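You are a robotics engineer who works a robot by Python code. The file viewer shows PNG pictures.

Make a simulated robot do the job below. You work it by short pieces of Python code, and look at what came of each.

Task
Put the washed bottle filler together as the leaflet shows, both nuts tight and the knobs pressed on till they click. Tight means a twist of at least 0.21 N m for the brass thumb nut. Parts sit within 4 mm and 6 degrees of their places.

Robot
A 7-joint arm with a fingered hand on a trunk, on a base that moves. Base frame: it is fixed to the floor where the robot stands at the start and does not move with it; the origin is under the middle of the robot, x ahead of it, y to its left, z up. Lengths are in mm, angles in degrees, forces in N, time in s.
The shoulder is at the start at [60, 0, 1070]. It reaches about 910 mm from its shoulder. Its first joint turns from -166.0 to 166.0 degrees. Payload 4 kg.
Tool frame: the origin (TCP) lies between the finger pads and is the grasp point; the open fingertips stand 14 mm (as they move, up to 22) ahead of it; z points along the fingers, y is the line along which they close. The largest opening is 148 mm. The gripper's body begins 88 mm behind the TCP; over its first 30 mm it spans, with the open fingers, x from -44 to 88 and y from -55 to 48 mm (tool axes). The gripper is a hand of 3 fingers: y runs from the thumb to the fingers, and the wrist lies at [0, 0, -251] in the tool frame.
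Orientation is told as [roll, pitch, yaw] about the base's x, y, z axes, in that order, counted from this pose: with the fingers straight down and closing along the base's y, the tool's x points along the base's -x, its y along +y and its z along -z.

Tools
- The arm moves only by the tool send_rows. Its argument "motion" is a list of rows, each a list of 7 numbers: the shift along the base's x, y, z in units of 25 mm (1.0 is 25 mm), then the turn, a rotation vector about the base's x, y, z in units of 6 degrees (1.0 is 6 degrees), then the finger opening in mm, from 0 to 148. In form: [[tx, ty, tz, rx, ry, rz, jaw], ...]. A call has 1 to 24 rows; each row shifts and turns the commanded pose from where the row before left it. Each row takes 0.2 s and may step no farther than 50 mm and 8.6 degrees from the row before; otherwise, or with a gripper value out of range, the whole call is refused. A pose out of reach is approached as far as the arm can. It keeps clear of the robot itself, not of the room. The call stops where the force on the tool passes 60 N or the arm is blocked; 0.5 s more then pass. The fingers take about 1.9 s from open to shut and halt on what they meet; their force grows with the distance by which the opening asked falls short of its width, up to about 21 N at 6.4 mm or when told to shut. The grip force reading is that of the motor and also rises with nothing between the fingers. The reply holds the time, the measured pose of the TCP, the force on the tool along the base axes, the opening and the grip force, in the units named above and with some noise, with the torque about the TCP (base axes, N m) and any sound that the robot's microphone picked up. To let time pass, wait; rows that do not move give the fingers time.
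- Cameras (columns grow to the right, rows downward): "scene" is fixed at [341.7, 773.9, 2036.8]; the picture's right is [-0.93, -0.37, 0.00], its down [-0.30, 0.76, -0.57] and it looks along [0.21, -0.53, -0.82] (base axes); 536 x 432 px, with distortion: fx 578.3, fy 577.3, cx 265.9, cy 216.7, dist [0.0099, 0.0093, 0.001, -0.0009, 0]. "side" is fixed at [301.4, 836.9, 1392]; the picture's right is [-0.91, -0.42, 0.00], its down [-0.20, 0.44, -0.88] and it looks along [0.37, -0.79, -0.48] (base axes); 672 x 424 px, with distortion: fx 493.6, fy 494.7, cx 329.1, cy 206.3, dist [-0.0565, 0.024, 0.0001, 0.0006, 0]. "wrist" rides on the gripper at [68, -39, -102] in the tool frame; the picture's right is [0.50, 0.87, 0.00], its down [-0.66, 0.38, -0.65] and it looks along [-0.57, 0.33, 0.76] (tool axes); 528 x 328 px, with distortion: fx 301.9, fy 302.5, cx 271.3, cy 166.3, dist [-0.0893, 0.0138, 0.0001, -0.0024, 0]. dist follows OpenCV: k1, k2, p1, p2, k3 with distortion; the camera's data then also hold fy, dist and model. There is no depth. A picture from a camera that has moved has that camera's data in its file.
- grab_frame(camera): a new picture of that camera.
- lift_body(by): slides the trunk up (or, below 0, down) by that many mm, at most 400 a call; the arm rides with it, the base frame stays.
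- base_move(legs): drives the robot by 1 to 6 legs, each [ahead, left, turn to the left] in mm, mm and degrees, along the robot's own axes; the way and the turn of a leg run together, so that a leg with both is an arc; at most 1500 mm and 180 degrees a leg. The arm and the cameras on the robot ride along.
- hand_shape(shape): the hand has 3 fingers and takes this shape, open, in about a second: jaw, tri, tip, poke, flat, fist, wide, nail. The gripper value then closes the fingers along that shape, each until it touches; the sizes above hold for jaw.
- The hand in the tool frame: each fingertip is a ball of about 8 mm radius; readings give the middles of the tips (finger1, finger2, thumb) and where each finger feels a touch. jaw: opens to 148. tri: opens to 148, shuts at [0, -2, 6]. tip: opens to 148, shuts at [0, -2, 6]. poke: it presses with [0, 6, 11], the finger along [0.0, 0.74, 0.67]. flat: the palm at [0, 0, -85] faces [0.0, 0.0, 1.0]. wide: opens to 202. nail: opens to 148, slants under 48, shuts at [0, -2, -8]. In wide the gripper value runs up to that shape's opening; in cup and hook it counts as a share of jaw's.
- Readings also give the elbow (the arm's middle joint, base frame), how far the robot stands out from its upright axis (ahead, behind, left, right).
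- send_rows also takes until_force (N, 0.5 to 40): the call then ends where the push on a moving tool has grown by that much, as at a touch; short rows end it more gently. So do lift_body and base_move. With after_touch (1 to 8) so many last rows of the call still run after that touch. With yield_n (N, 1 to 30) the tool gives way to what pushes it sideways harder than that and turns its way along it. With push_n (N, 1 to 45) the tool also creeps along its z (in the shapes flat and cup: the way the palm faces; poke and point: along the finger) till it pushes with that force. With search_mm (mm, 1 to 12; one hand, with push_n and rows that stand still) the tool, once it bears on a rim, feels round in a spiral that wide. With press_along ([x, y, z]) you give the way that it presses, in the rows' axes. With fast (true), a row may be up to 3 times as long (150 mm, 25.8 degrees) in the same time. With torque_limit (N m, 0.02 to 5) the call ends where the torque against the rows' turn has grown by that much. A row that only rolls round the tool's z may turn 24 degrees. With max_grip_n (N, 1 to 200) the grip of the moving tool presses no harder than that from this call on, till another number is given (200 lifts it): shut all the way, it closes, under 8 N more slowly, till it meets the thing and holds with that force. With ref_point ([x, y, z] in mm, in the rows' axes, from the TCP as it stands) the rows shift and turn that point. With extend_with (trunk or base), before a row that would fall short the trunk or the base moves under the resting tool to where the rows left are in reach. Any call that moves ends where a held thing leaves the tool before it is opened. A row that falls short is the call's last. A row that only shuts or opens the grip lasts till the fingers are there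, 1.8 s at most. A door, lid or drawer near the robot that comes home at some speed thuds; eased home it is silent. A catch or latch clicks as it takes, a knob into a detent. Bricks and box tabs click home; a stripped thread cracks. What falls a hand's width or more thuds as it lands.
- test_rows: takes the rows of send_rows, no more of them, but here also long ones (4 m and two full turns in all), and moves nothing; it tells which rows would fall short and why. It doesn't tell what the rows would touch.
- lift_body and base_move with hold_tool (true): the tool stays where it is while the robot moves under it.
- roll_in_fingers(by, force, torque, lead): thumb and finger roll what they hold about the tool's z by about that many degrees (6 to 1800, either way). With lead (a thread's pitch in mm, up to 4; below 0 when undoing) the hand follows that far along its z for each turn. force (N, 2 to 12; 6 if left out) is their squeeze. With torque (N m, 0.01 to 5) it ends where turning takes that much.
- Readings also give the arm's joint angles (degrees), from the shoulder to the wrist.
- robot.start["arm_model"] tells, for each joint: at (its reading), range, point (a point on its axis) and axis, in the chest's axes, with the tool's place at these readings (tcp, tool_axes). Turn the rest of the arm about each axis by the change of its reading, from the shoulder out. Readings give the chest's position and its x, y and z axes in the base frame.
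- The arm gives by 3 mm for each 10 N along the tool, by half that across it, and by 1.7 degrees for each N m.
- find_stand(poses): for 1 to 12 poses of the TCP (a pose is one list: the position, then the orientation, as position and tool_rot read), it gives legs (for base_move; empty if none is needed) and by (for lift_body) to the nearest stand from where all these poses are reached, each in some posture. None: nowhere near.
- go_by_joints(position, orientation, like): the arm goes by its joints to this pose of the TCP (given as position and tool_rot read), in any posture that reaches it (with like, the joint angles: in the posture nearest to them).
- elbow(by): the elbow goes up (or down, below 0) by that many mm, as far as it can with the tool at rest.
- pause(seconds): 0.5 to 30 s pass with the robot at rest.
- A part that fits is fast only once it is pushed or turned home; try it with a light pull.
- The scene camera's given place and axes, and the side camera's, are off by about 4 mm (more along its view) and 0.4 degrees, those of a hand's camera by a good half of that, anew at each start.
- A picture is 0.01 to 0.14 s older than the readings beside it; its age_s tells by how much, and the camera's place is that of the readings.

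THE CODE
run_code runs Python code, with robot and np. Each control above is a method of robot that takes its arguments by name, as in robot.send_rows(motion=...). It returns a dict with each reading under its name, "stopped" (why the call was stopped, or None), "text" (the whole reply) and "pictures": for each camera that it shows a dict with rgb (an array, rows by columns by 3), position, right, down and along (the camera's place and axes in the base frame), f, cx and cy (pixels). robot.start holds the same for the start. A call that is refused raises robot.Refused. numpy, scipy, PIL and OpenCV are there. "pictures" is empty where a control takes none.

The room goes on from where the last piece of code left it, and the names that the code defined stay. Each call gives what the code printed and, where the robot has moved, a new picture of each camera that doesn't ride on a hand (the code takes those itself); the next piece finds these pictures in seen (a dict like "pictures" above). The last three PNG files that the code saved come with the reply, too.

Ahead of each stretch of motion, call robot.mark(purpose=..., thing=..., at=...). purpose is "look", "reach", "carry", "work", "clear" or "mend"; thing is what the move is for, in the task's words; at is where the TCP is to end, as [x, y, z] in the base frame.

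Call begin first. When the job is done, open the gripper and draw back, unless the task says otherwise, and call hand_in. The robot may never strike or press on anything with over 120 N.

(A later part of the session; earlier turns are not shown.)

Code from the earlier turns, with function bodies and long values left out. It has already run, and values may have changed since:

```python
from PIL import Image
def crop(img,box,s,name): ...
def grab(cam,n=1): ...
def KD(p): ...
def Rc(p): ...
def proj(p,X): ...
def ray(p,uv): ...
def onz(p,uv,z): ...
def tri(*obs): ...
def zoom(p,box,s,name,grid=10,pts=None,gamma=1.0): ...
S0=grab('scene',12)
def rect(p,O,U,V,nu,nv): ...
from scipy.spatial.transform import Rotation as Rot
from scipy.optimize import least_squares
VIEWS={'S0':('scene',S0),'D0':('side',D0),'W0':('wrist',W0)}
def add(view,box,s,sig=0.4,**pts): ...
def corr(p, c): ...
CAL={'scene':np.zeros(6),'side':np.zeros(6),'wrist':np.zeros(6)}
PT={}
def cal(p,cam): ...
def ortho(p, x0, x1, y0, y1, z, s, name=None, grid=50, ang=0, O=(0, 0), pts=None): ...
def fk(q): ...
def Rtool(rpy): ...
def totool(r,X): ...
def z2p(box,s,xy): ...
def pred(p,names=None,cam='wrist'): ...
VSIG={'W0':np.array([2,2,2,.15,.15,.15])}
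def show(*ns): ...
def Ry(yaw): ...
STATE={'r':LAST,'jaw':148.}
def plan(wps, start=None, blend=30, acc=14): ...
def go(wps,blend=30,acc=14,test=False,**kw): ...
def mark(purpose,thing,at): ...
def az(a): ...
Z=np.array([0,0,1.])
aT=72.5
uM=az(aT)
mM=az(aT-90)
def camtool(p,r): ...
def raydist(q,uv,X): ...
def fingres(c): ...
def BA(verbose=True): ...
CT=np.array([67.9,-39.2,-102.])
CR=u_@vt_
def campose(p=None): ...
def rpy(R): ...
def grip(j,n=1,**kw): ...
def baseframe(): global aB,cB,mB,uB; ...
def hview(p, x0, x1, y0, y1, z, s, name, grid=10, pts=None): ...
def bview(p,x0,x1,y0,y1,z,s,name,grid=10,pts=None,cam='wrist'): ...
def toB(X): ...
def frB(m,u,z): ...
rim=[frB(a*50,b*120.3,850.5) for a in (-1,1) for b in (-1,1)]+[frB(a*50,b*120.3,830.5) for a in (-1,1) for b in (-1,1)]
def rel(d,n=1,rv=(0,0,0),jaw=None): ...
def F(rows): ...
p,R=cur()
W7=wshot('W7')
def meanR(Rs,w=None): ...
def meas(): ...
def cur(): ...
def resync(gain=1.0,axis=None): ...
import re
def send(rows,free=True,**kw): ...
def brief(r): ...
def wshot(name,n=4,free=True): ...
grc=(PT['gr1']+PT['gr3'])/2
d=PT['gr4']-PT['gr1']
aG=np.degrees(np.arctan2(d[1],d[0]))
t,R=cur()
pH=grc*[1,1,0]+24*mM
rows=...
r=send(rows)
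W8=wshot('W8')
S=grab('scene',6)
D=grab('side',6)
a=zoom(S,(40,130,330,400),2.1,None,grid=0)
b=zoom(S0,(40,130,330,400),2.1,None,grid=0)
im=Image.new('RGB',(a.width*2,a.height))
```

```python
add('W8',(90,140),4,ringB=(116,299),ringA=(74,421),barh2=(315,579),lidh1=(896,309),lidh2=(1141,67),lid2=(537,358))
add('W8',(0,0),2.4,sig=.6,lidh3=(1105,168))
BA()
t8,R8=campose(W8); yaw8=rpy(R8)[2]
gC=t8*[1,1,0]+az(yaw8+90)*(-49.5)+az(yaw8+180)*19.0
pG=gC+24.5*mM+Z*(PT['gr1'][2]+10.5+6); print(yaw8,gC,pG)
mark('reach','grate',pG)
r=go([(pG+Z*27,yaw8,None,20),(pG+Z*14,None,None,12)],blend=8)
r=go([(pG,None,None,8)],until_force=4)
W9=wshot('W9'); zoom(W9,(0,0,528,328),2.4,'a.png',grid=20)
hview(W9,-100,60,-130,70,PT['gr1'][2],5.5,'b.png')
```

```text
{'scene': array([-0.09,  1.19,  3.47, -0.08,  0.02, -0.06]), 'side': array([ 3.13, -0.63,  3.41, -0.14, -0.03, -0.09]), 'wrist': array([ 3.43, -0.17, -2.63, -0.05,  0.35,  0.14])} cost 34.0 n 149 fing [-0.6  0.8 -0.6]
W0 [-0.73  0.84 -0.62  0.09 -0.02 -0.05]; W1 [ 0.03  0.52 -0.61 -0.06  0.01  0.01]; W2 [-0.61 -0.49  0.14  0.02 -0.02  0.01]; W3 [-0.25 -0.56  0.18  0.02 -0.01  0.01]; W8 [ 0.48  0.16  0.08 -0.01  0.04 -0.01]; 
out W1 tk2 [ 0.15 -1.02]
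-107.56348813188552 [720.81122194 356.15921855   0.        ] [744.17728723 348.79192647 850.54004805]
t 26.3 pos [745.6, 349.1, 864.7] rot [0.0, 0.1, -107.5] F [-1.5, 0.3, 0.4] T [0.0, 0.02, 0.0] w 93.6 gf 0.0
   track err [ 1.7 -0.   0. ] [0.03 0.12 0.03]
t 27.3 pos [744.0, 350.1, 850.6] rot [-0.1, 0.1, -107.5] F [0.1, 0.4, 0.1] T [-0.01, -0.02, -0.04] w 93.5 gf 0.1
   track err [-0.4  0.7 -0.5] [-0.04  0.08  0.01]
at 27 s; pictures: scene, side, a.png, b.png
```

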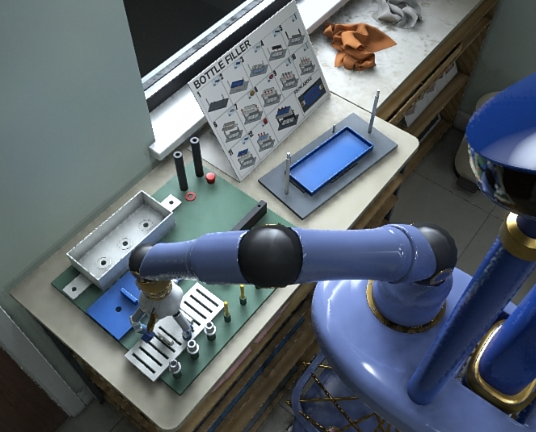

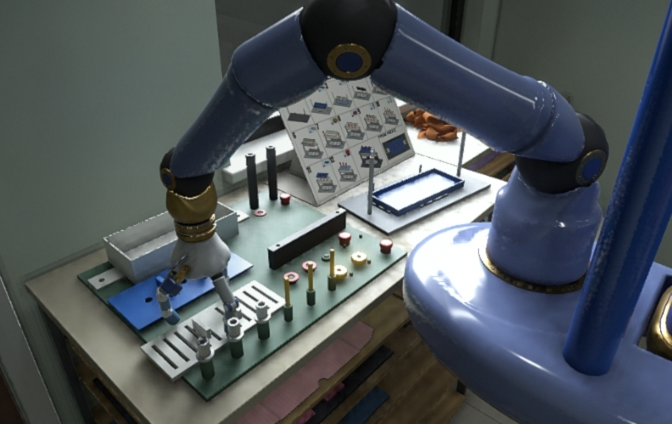

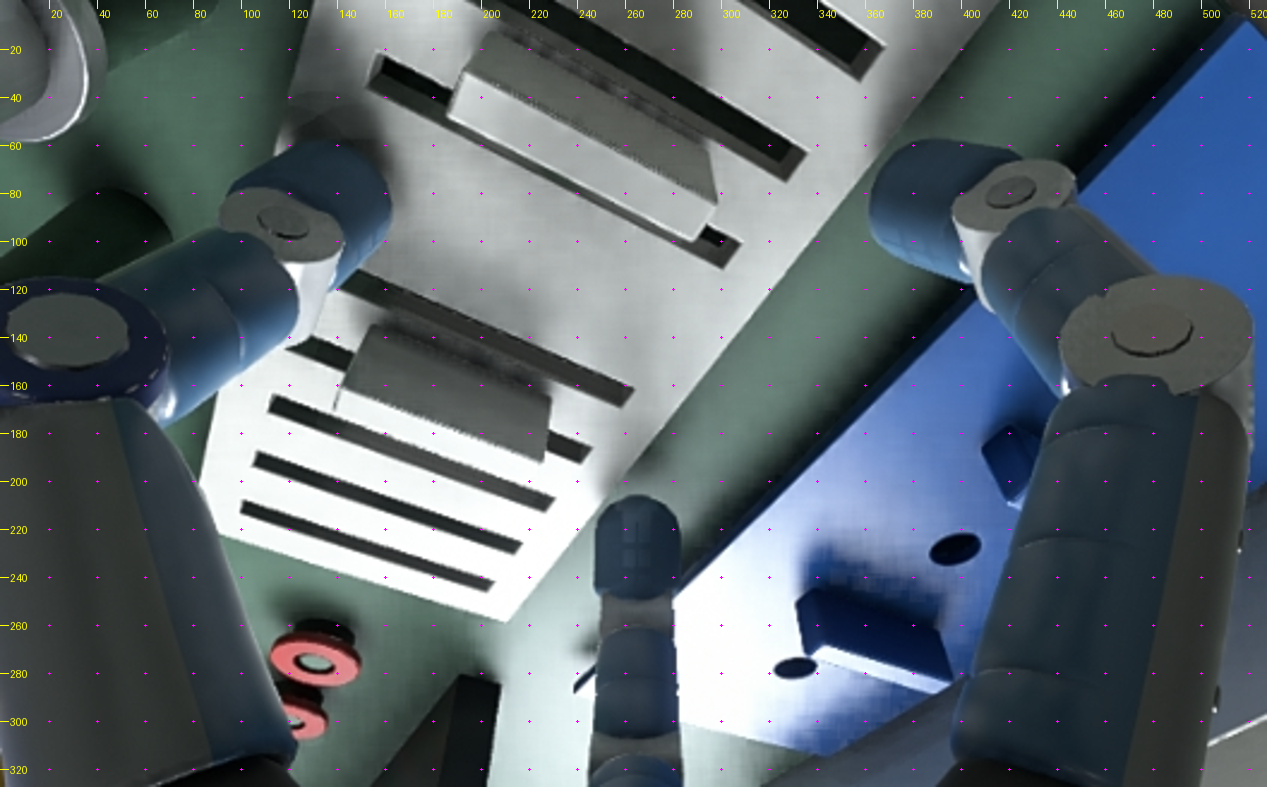

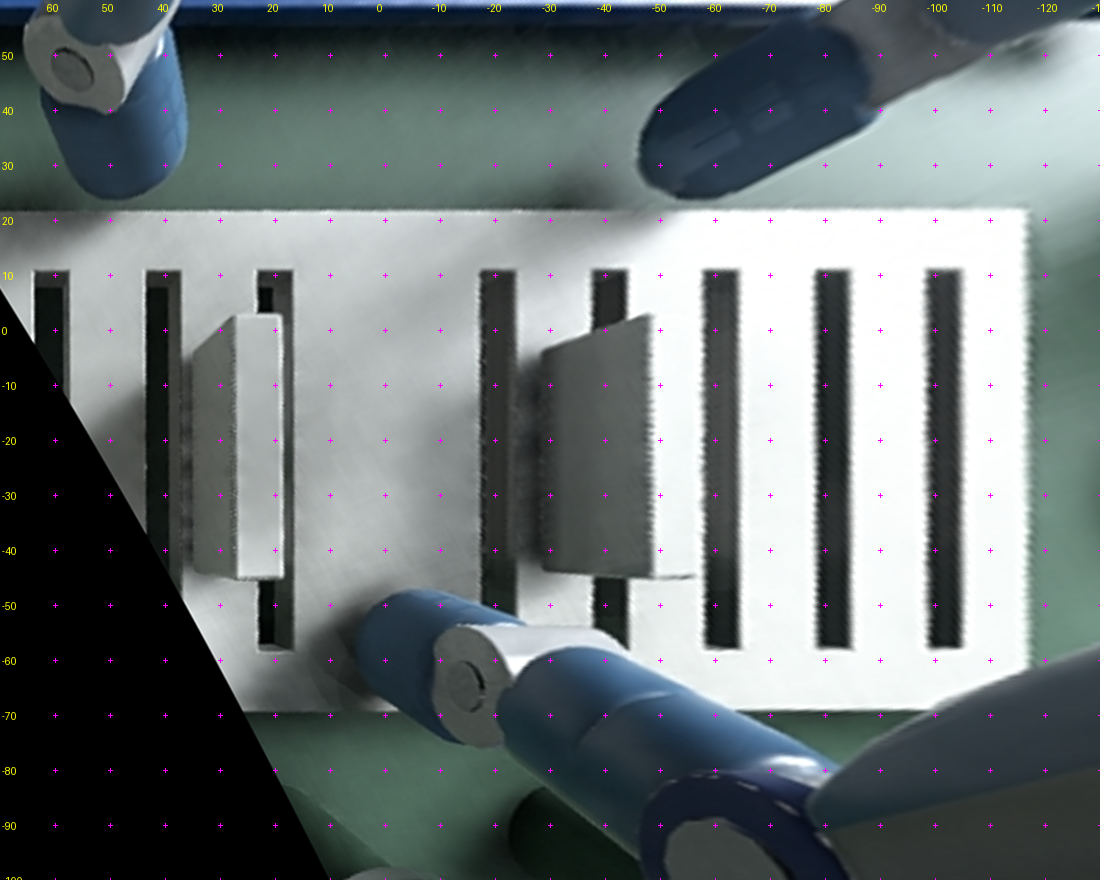

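```python
t9,R9=campose(W9); y9=rpy(R9)[2]
gC=t9*[1,1,0]+az(y9+90)*(-23.4)+az(y9+180)*(-0.6)
pG=gC+24.5*mM+Z*(PT['gr1'][2]+12+6); t,R=cur(); print(t,pG)
mark('mend','grate',pG)
r=go([(t+Z*22,None,None,15),(pG+Z*24,aT-120,None,10),(pG+Z*12,None,None,10)],blend=5)
r=go([(pG,None,None,8)],until_force=4)
W9=wshot('W9'); zoom(W9,(0,0,528,328),2.4,'a.png',grid=20)
ortho(cal(W9,'wrist'),-60,70,-100,100,PT['gr1'][2]+12,5.5,'b.png',grid=10,ang=aT-90,O=gC[:2],pts=[((np.array(cur()[0]+cur()[1]@f-gC)@mM),(np.array(cur()[0]+cur()[1]@f-gC)@uM),8) for f in np.array(r['fingertips'])])
```

```text
[744.04670245 349.01118604 850.40202122] [744.71732616 348.46693977 852.04004805]
t 30.4 pos [746.2, 348.4, 863.7] rot [0.3, -0.3, -47.3] F [-0.1, 0.5, 0.1] T [0.02, 0.0, 0.01] w 93.3 gf 0.1
   track err [ 0.9 -1.1 -0.2] [ 0.31 -0.23  0.15]
t 31.2 pos [744.4, 348.6, 853.5] rot [0.4, -0.2, -47.4] F [0.3, 0.3, 1.5] T [-0.05, -0.13, -0.01] w 93.4 gf 0.0
   | touch: [-, [-48.9, 28.0, 13.9], -]
   track err [-0.  -0.5  1.6] [ 0.25 -0.16  0.05]
at 31 s; pictures: scene, side, a.png, b.png
```

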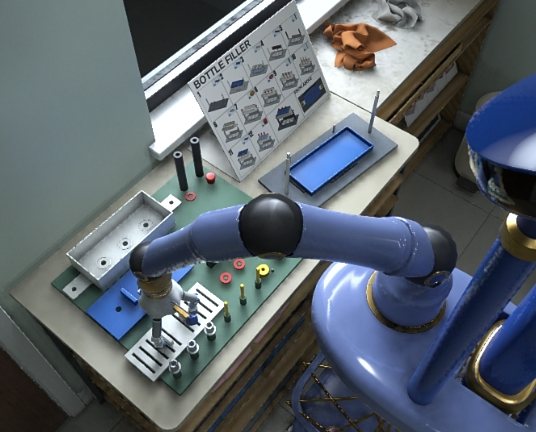

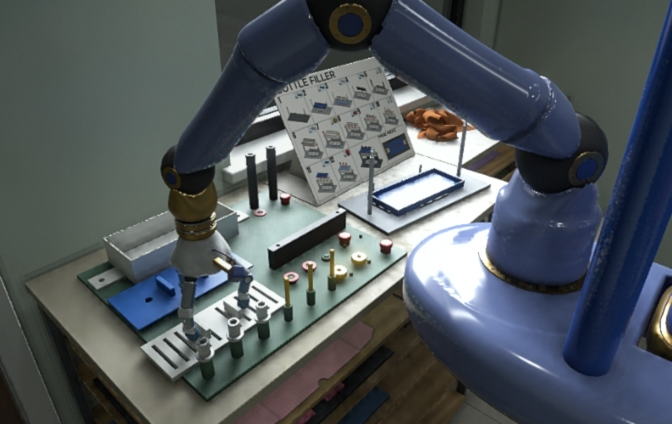

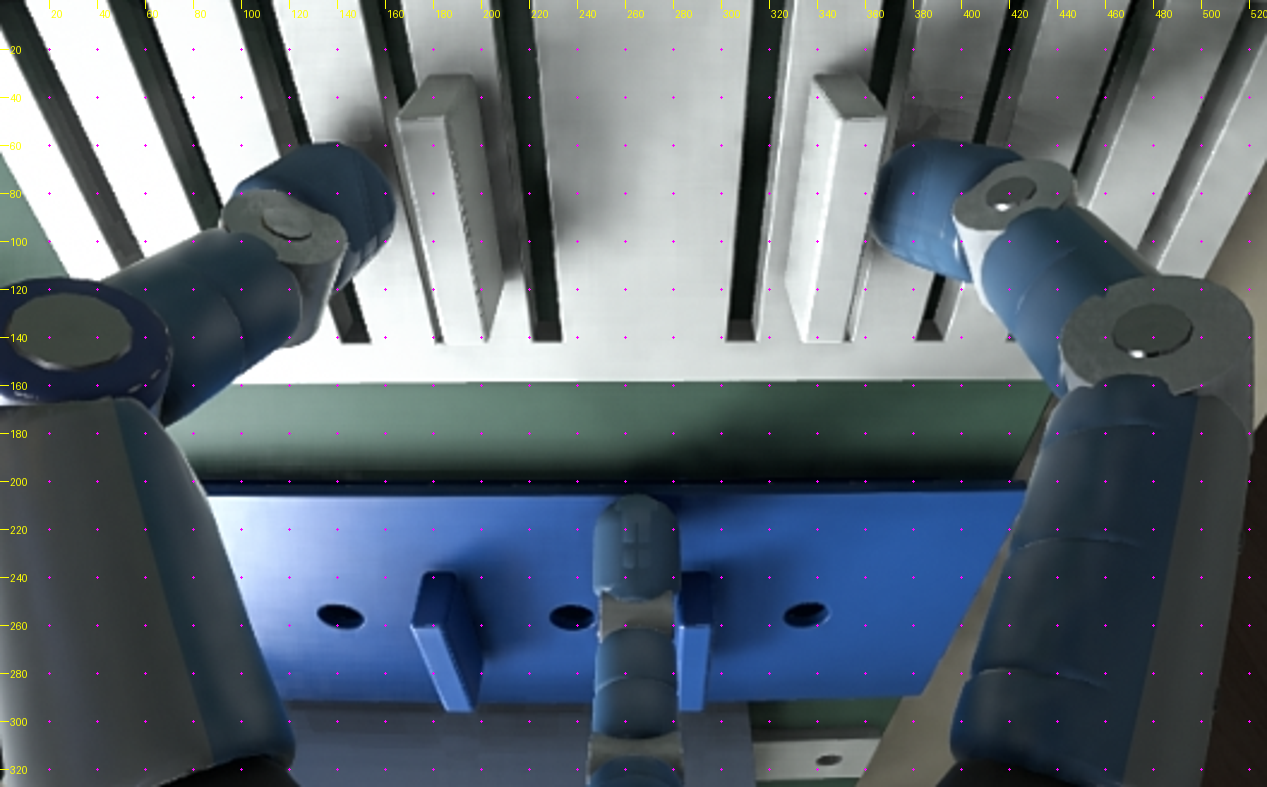

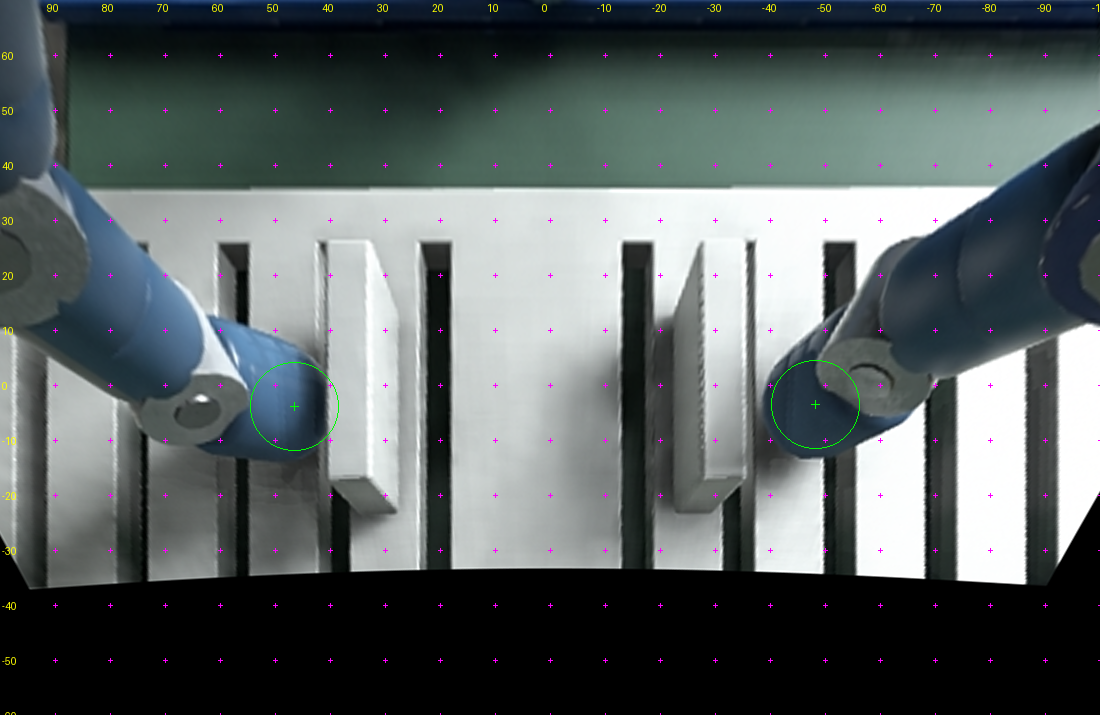

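```python
send(rel(1.8*Z+1.0*uM,1)+rel((0,0,0),2,jaw=66),max_grip_n=12)
r=STATE['r']; print(r['fingertips'])
W10=wshot('W10'); zoom(W10,(0,0,528,328),2.4,'a.png',grid=20)
zoom(W9,(120,190,400,328),4.5,'b.png',pts=pred(W9))
```

```text
t 32.7 pos [745.8, 349.8, 853.4] rot [0.4, -0.2, -47.4] F [0.5, -0.3, -0.5] T [-0.01, -0.01, -0.03] w 66.5 gf 6.2
   | mean force: [0.03, 0.1, -0.45]
   | touch: [[32.9, 23.7, 6.6], -, [2.2, -40.2, 5.6]]
[[34.2, 26.8, 5.6], [-20.6, 12.4, 2.0], [0.5, -44.7, 5.5]]
at 33 s; pictures: scene, side, a.png, b.png
```

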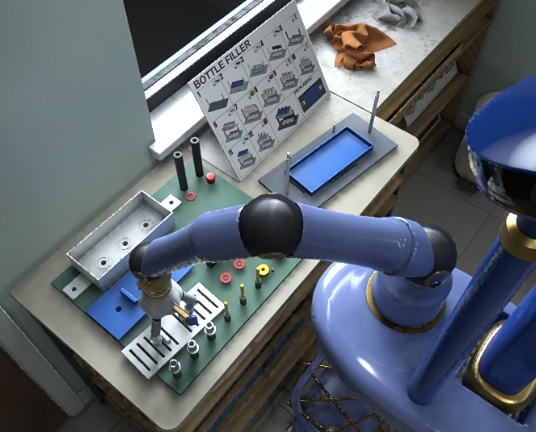

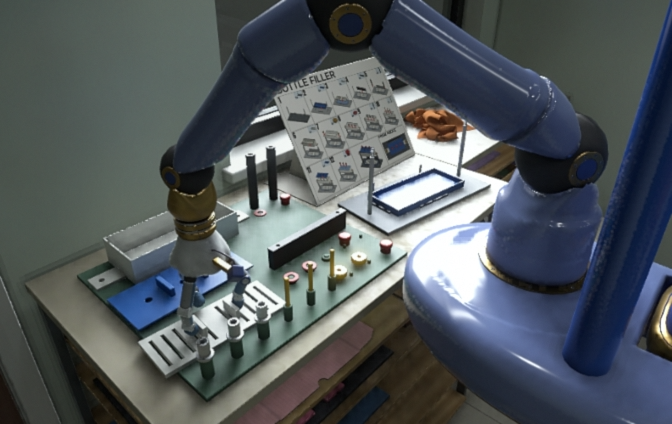

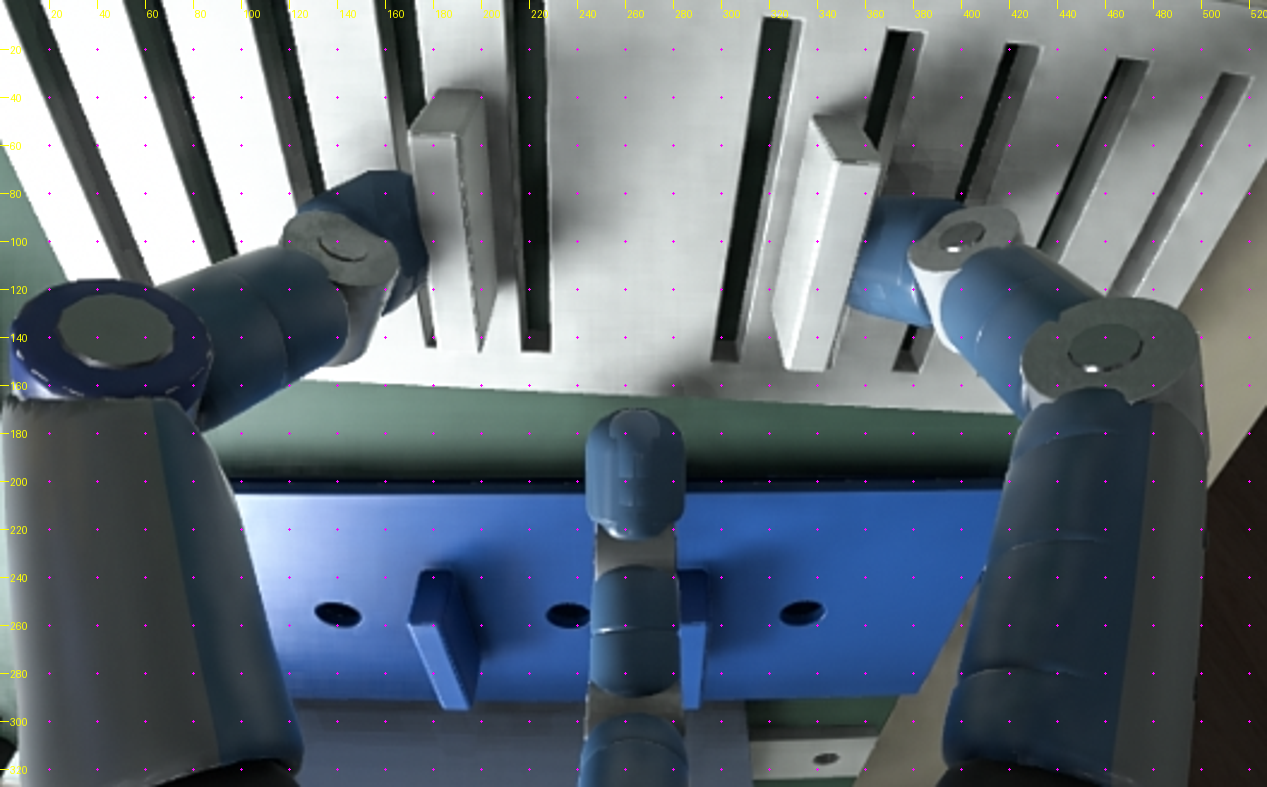

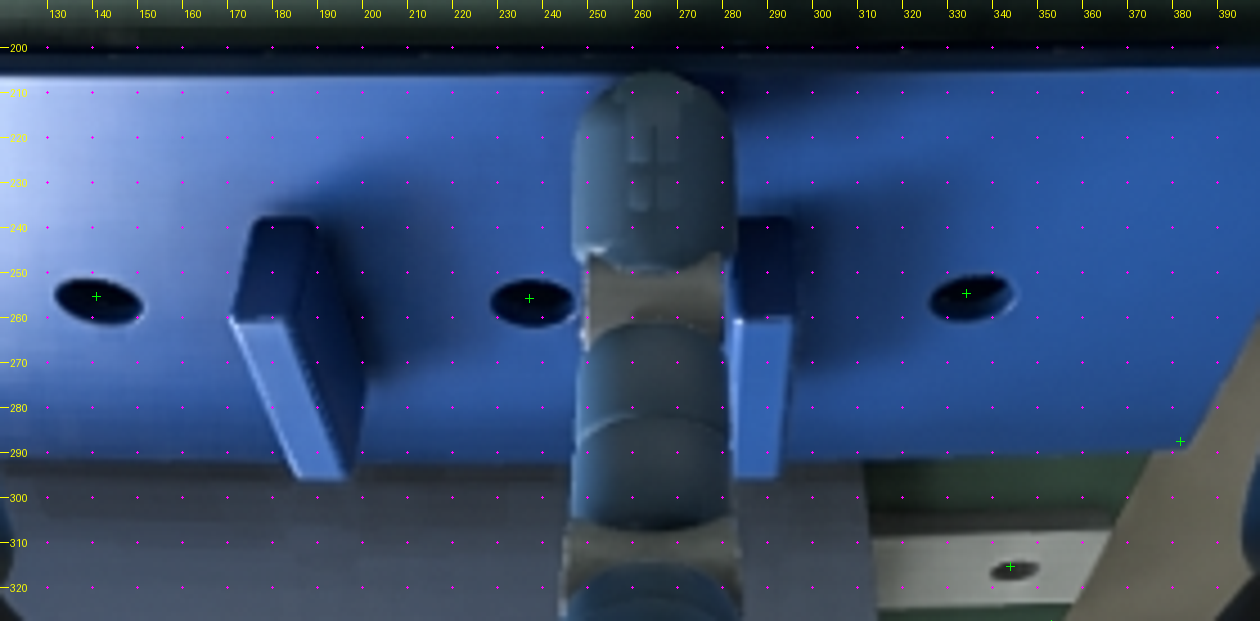

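```python
add('W9',(120,190),4.5,lidh1=(99,301),lidh2=(532,303),lidh3=(972,298),lid4=(1186,449),ear2=(1014,570))
t,R=cur()
mark('carry','grate',frB(24,0,858))
send(rel((0,0,0),1,jaw=60))
r=go([(t+Z*25+2*mM,None,None,14),(t+Z*95+6*mM-25*uM,None,None,30)],blend=15)
print(r['fingertips'])
W11=wshot('W11'); zoom(W11,(0,0,528,328),2.4,'a.png',grid=20)
D=grab('side',6); zoom(D,(100,180,320,380),5,'b.png')
```

```text
t 33.4 pos [745.6, 349.9, 853.6] rot [0.4, -0.2, -47.4] F [-0.3, -0.3, -0.7] T [-0.04, 0.0, -0.04] w 67.2 gf 11.5
   | mean force: [0.17, -0.14, -0.07]
   | touch: [[35.3, 20.8, 6.0], -, [2.2, -40.5, 6.9]]
t 35.0 pos [743.2, 323.1, 947.8] rot [0.1, -0.1, -47.5] F [0.3, -0.2, -2.2] T [-0.02, -0.04, 0.0] w 67.5 gf 12.4
   | touch: [[35.1, 19.5, 5.8], -, [1.4, -40.9, 5.9]]
   track err [-0.2 -0.2 -0.9] [-0.08  0.03 -0.01]
[[37.8, 25.5, 6.1], [-20.6, 12.4, 2.0], [0.5, -44.7, 5.5]]
at 35 s; pictures: scene, side, a.png, b.png
```

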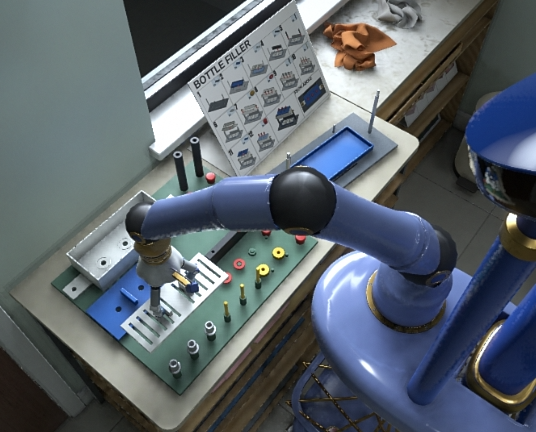

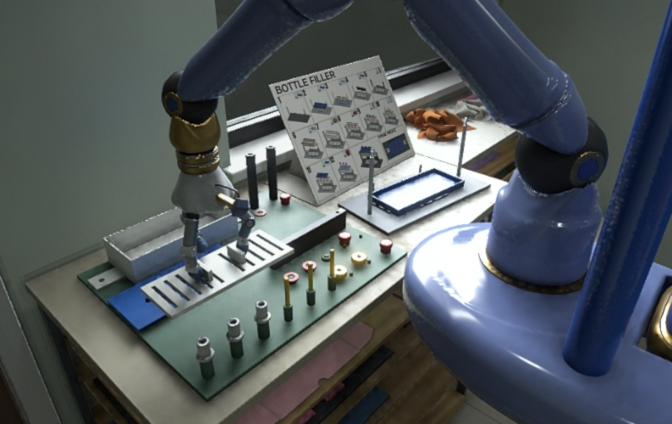

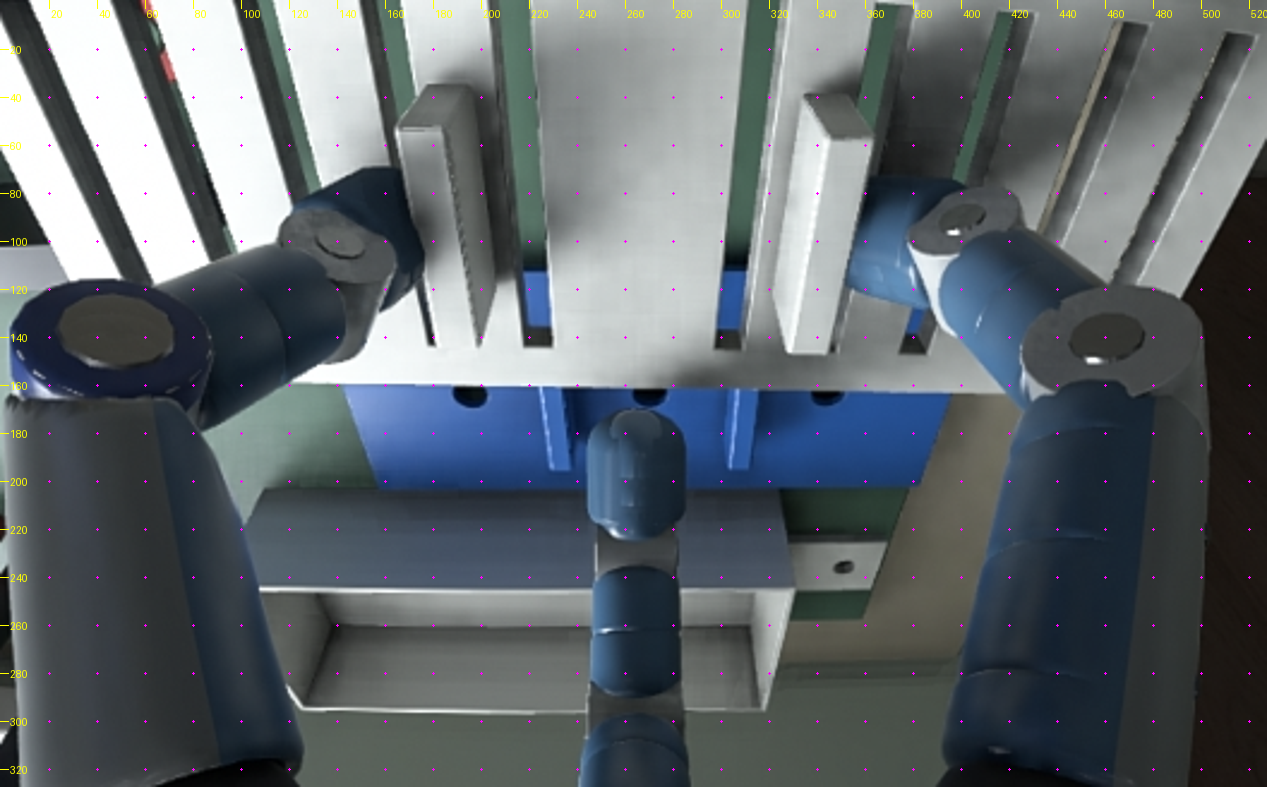

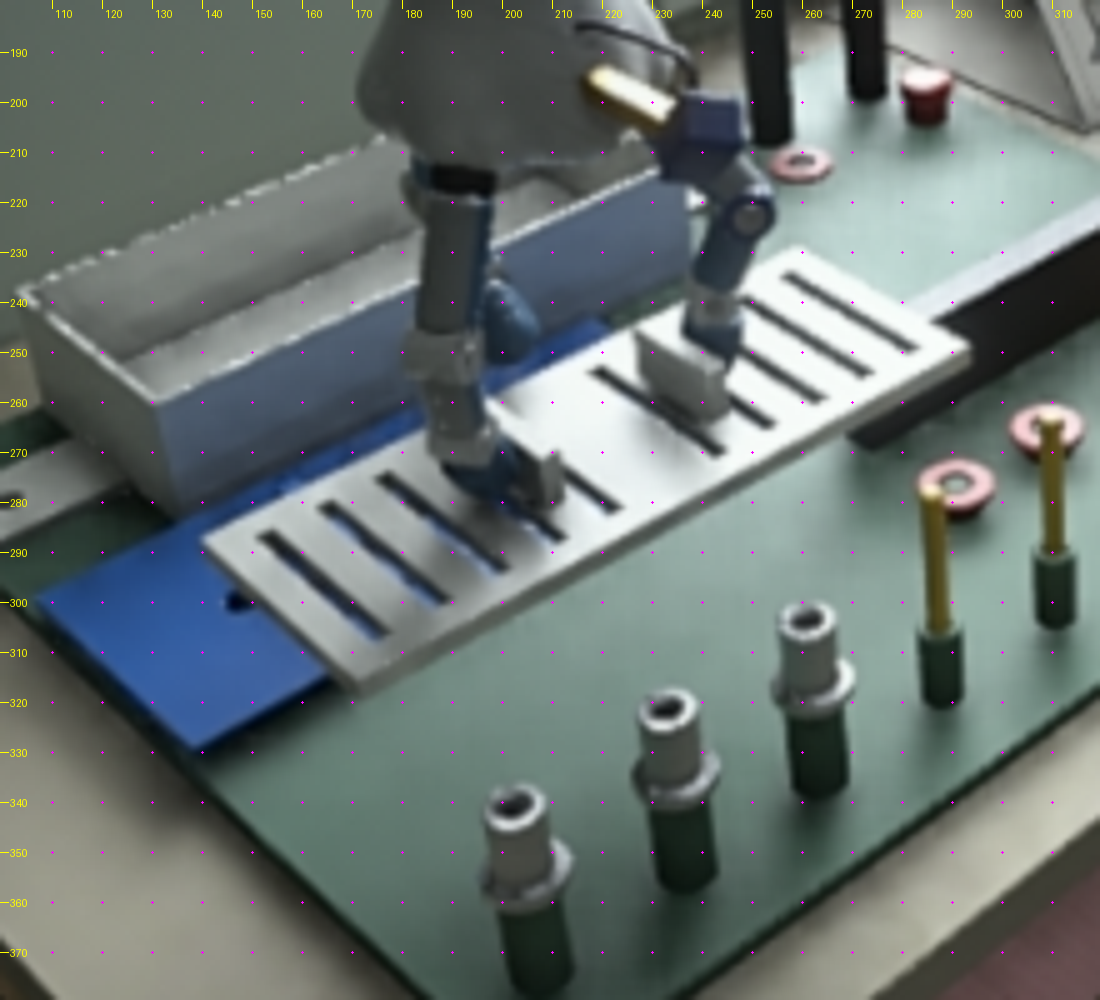

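```python
add('W11',(0,0),2.4,sig=.6,tk3=(795,589),tk4=(767,711),tk1=(301,708),ear2=(843,567),lid4=(908,487),mat3=(864,619))
BA(); baseframe(); show('lidh2','gr1','tr1','ringC','ear1','tk1')
def toolcam(p):
    q=dict(p); q['position']=CT; q['right'],q['down'],q['along']=CR; return corr(q,CAL['wrist'])
def pnp(q,obj,uv,R0_,t0,w=None):
    obj=np.array(obj,float); uv=np.array(uv,float)
    def f(x): return (proj(q,obj@(Rot.from_rotvec(x[3:]).as_matrix()@R0_).T+x[:3])-uv).ravel()
    s=least_squares(f,np.r_[t0,0,0,0]); return s.x[:3],Rot.from_rotvec(s.x[3:]).as_matrix()@R0_,s.fun.reshape(-1,2)
ortho(cal(W11,'wrist'),-70,40,-110,110,campose(W11)[0][2]-19,5.5,'a.png',grid=10,ang=rpy(campose(W11)[1])[2]+30,O=campose(W11)[0][:2])
t,R=cur(); pP=frB(21,0,0)
mark('carry','grate',pP+Z*858)
r=go([((715,130,1035),None,None,47),(frB(21,70,1035),aB-120-1.2,None,47),(pP+Z*1000,None,None,40),(pP+Z*885,None,None,30)],blend=[60,30,20])
print(r['fingertips'])
W12=wshot('W12'); zoom(W12,(0,0,528,328),2.4,'b.png',grid=20,pts=pred(W12))
bview(W12,-40,100,-130,130,campose(W12)[0][2]-19,4.8,'c.png')
```

```text
{'scene': array([-0.14,  0.59,  3.28, -0.11,  0.03, -0.08]), 'side': array([ 3.32, -0.91,  3.13, -0.17, -0.04, -0.12]), 'wrist': array([ 3.54, -0.48, -2.09, -0.01,  0.3 ,  0.12])} cost 48.2 n 160 fing [-0.6  0.8 -0.6]
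W0 [-0.56  1.27 -0.8   0.08 -0.   -0.03]; W1 [ 0.21  0.75 -0.73 -0.07  0.03  0.02]; W11 [ 0.28 -0.03 -0.14 -0.    0.02 -0.02]; W2 [-0.55 -0.39  0.07  0.02 -0.02  0.01]; W3 [-0.23 -0.45  0.08  0.01 -0.01  0.01]; W8 [ 0.51  0.26 -0.07 -0.02  0.04 -0.01]; W9 [-0.43 -0.29  0.46  0.03 -0.04  0.  ]; 
out W11 lid4 [ 3.4  -0.12]
base [ 558.  -233.5    0. ] 64.2 322.0
pinL 68.9 85.5 857.9; pinR 68.6 -86.9 857.9; bFL 84.1 185.1 829.7; bNL -84.2 185.7 829.7; bNR -85.4 -184.1 829.7; lidh2 [843.9 296.  836. ]; gr1 [746.  207.7 833.5]; tr1 [781.3 -67.5 844.1]; ringC [856.7  11.6 829.7]; ear1 [892.8  48.7 831.8]; tk1 [955.4  72.7 882.1]; 
t 39.3 pos [577.3, -241.7, 882.5] rot [0.0, 0.1, -56.8] F [0.9, 0.4, -0.8] T [-0.04, -0.03, 0.02] w 67.6 gf 12.3
   | touch: [[36.7, 19.9, 5.9], -, [2.2, -41.3, 5.1]]
   track err [-0.3  0.1 -2. ] [-0.02  0.19  0.22]
[[38.7, 23.7, 6.9], [-20.6, 12.4, 2.0], [0.5, -44.7, 5.5]]
at 39 s; pictures: scene, side, a.png, b.png, c.png
```

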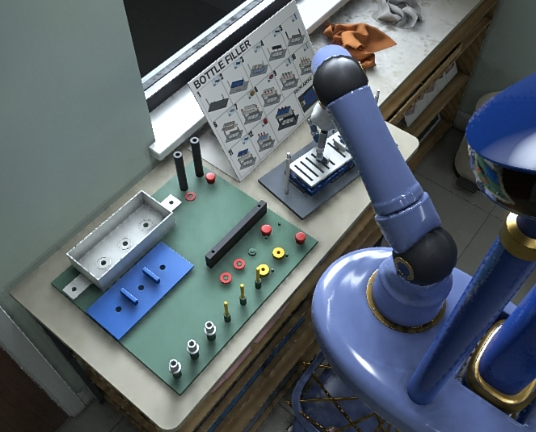

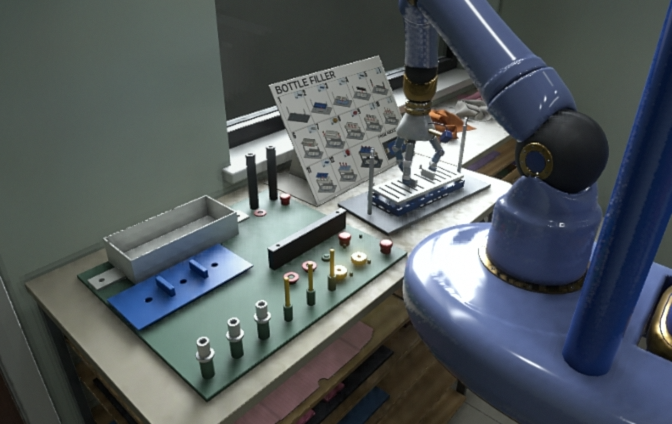

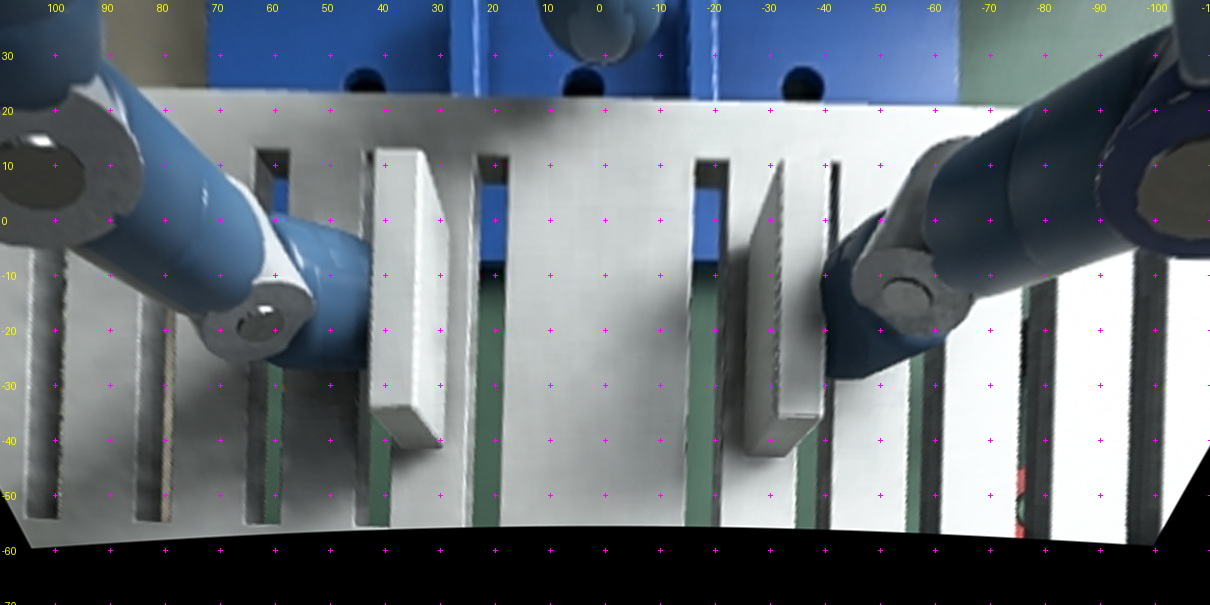

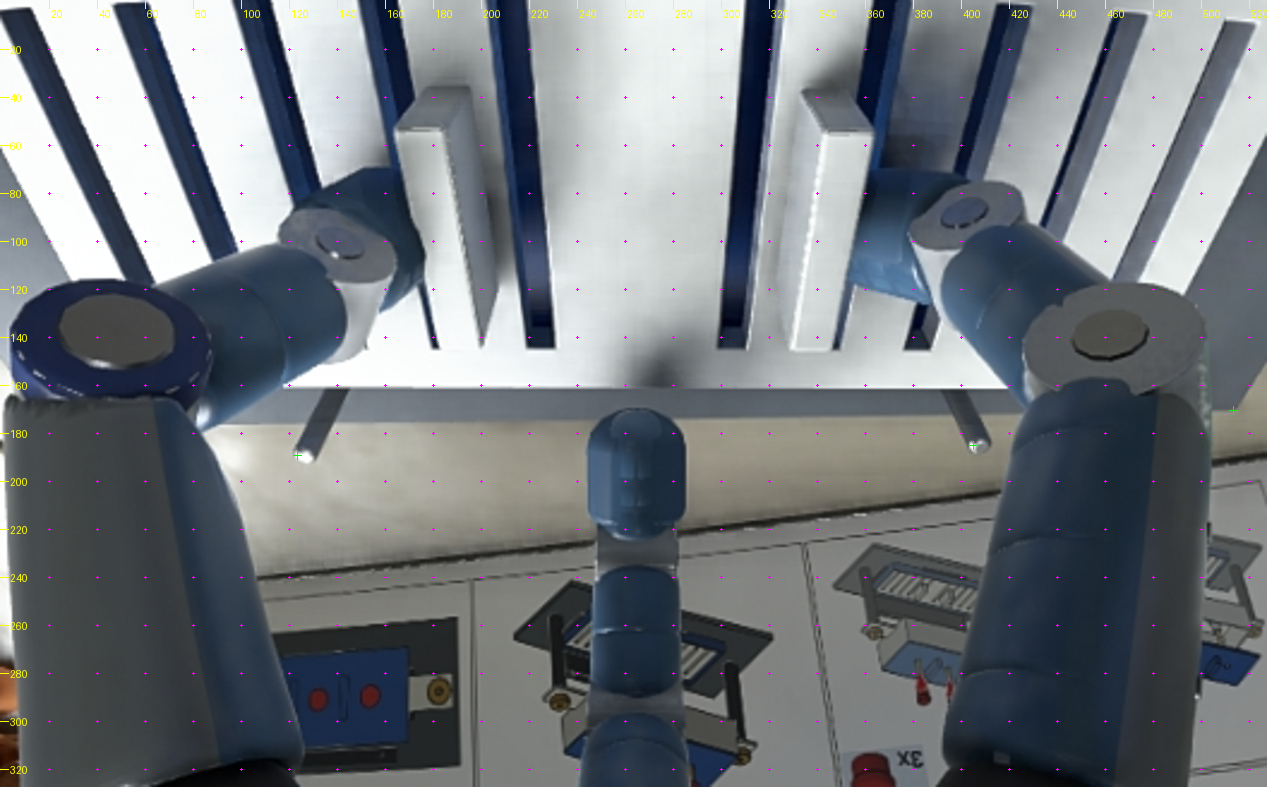

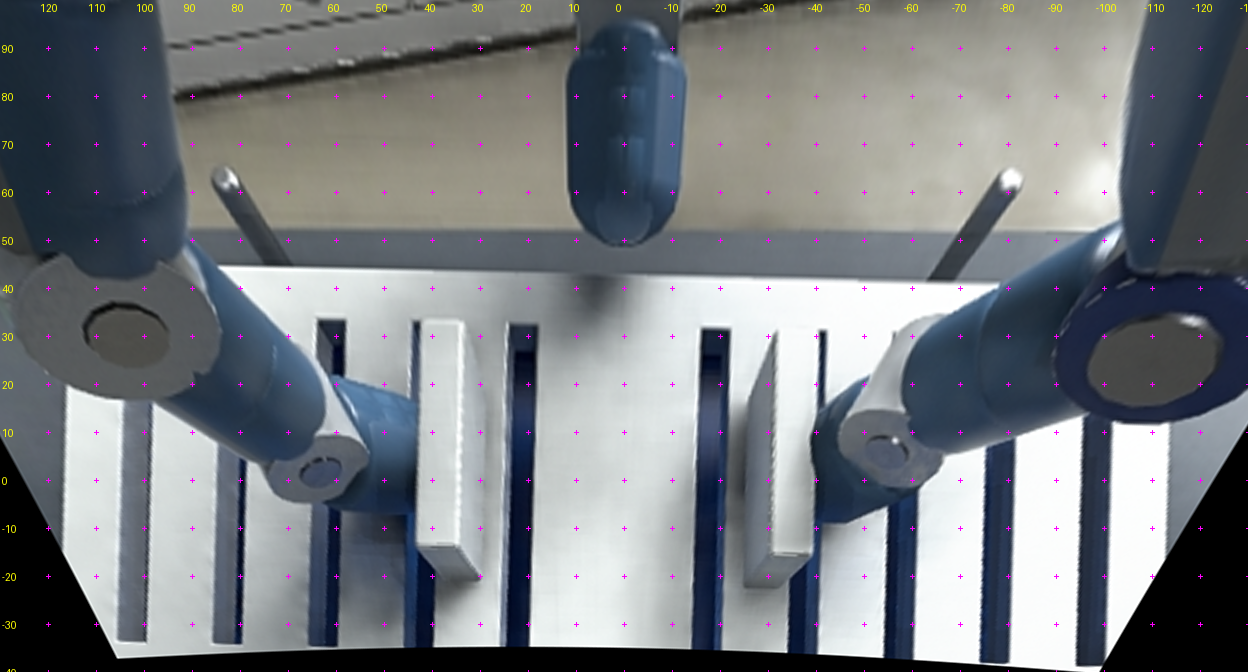

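```python
a=zoom(W12,(110,160,160,200),12,None,pts=pred(W12)); b=zoom(W12,(385,155,435,195),12,None,pts=pred(W12))
im=Image.new('RGB',(1200,480)); im.paste(a,(0,0)); im.paste(b,(600,0)); im.save('a.png')
zoom(W7,(120,195,320,300),6,'b.png',pts=pred(W7))
zoom(W12,(100,215,440,328),3.6,None,grid=0).rotate(180).save('c.png')
```

```text
at 39 s; pictures: a.png, b.png, c.png
```

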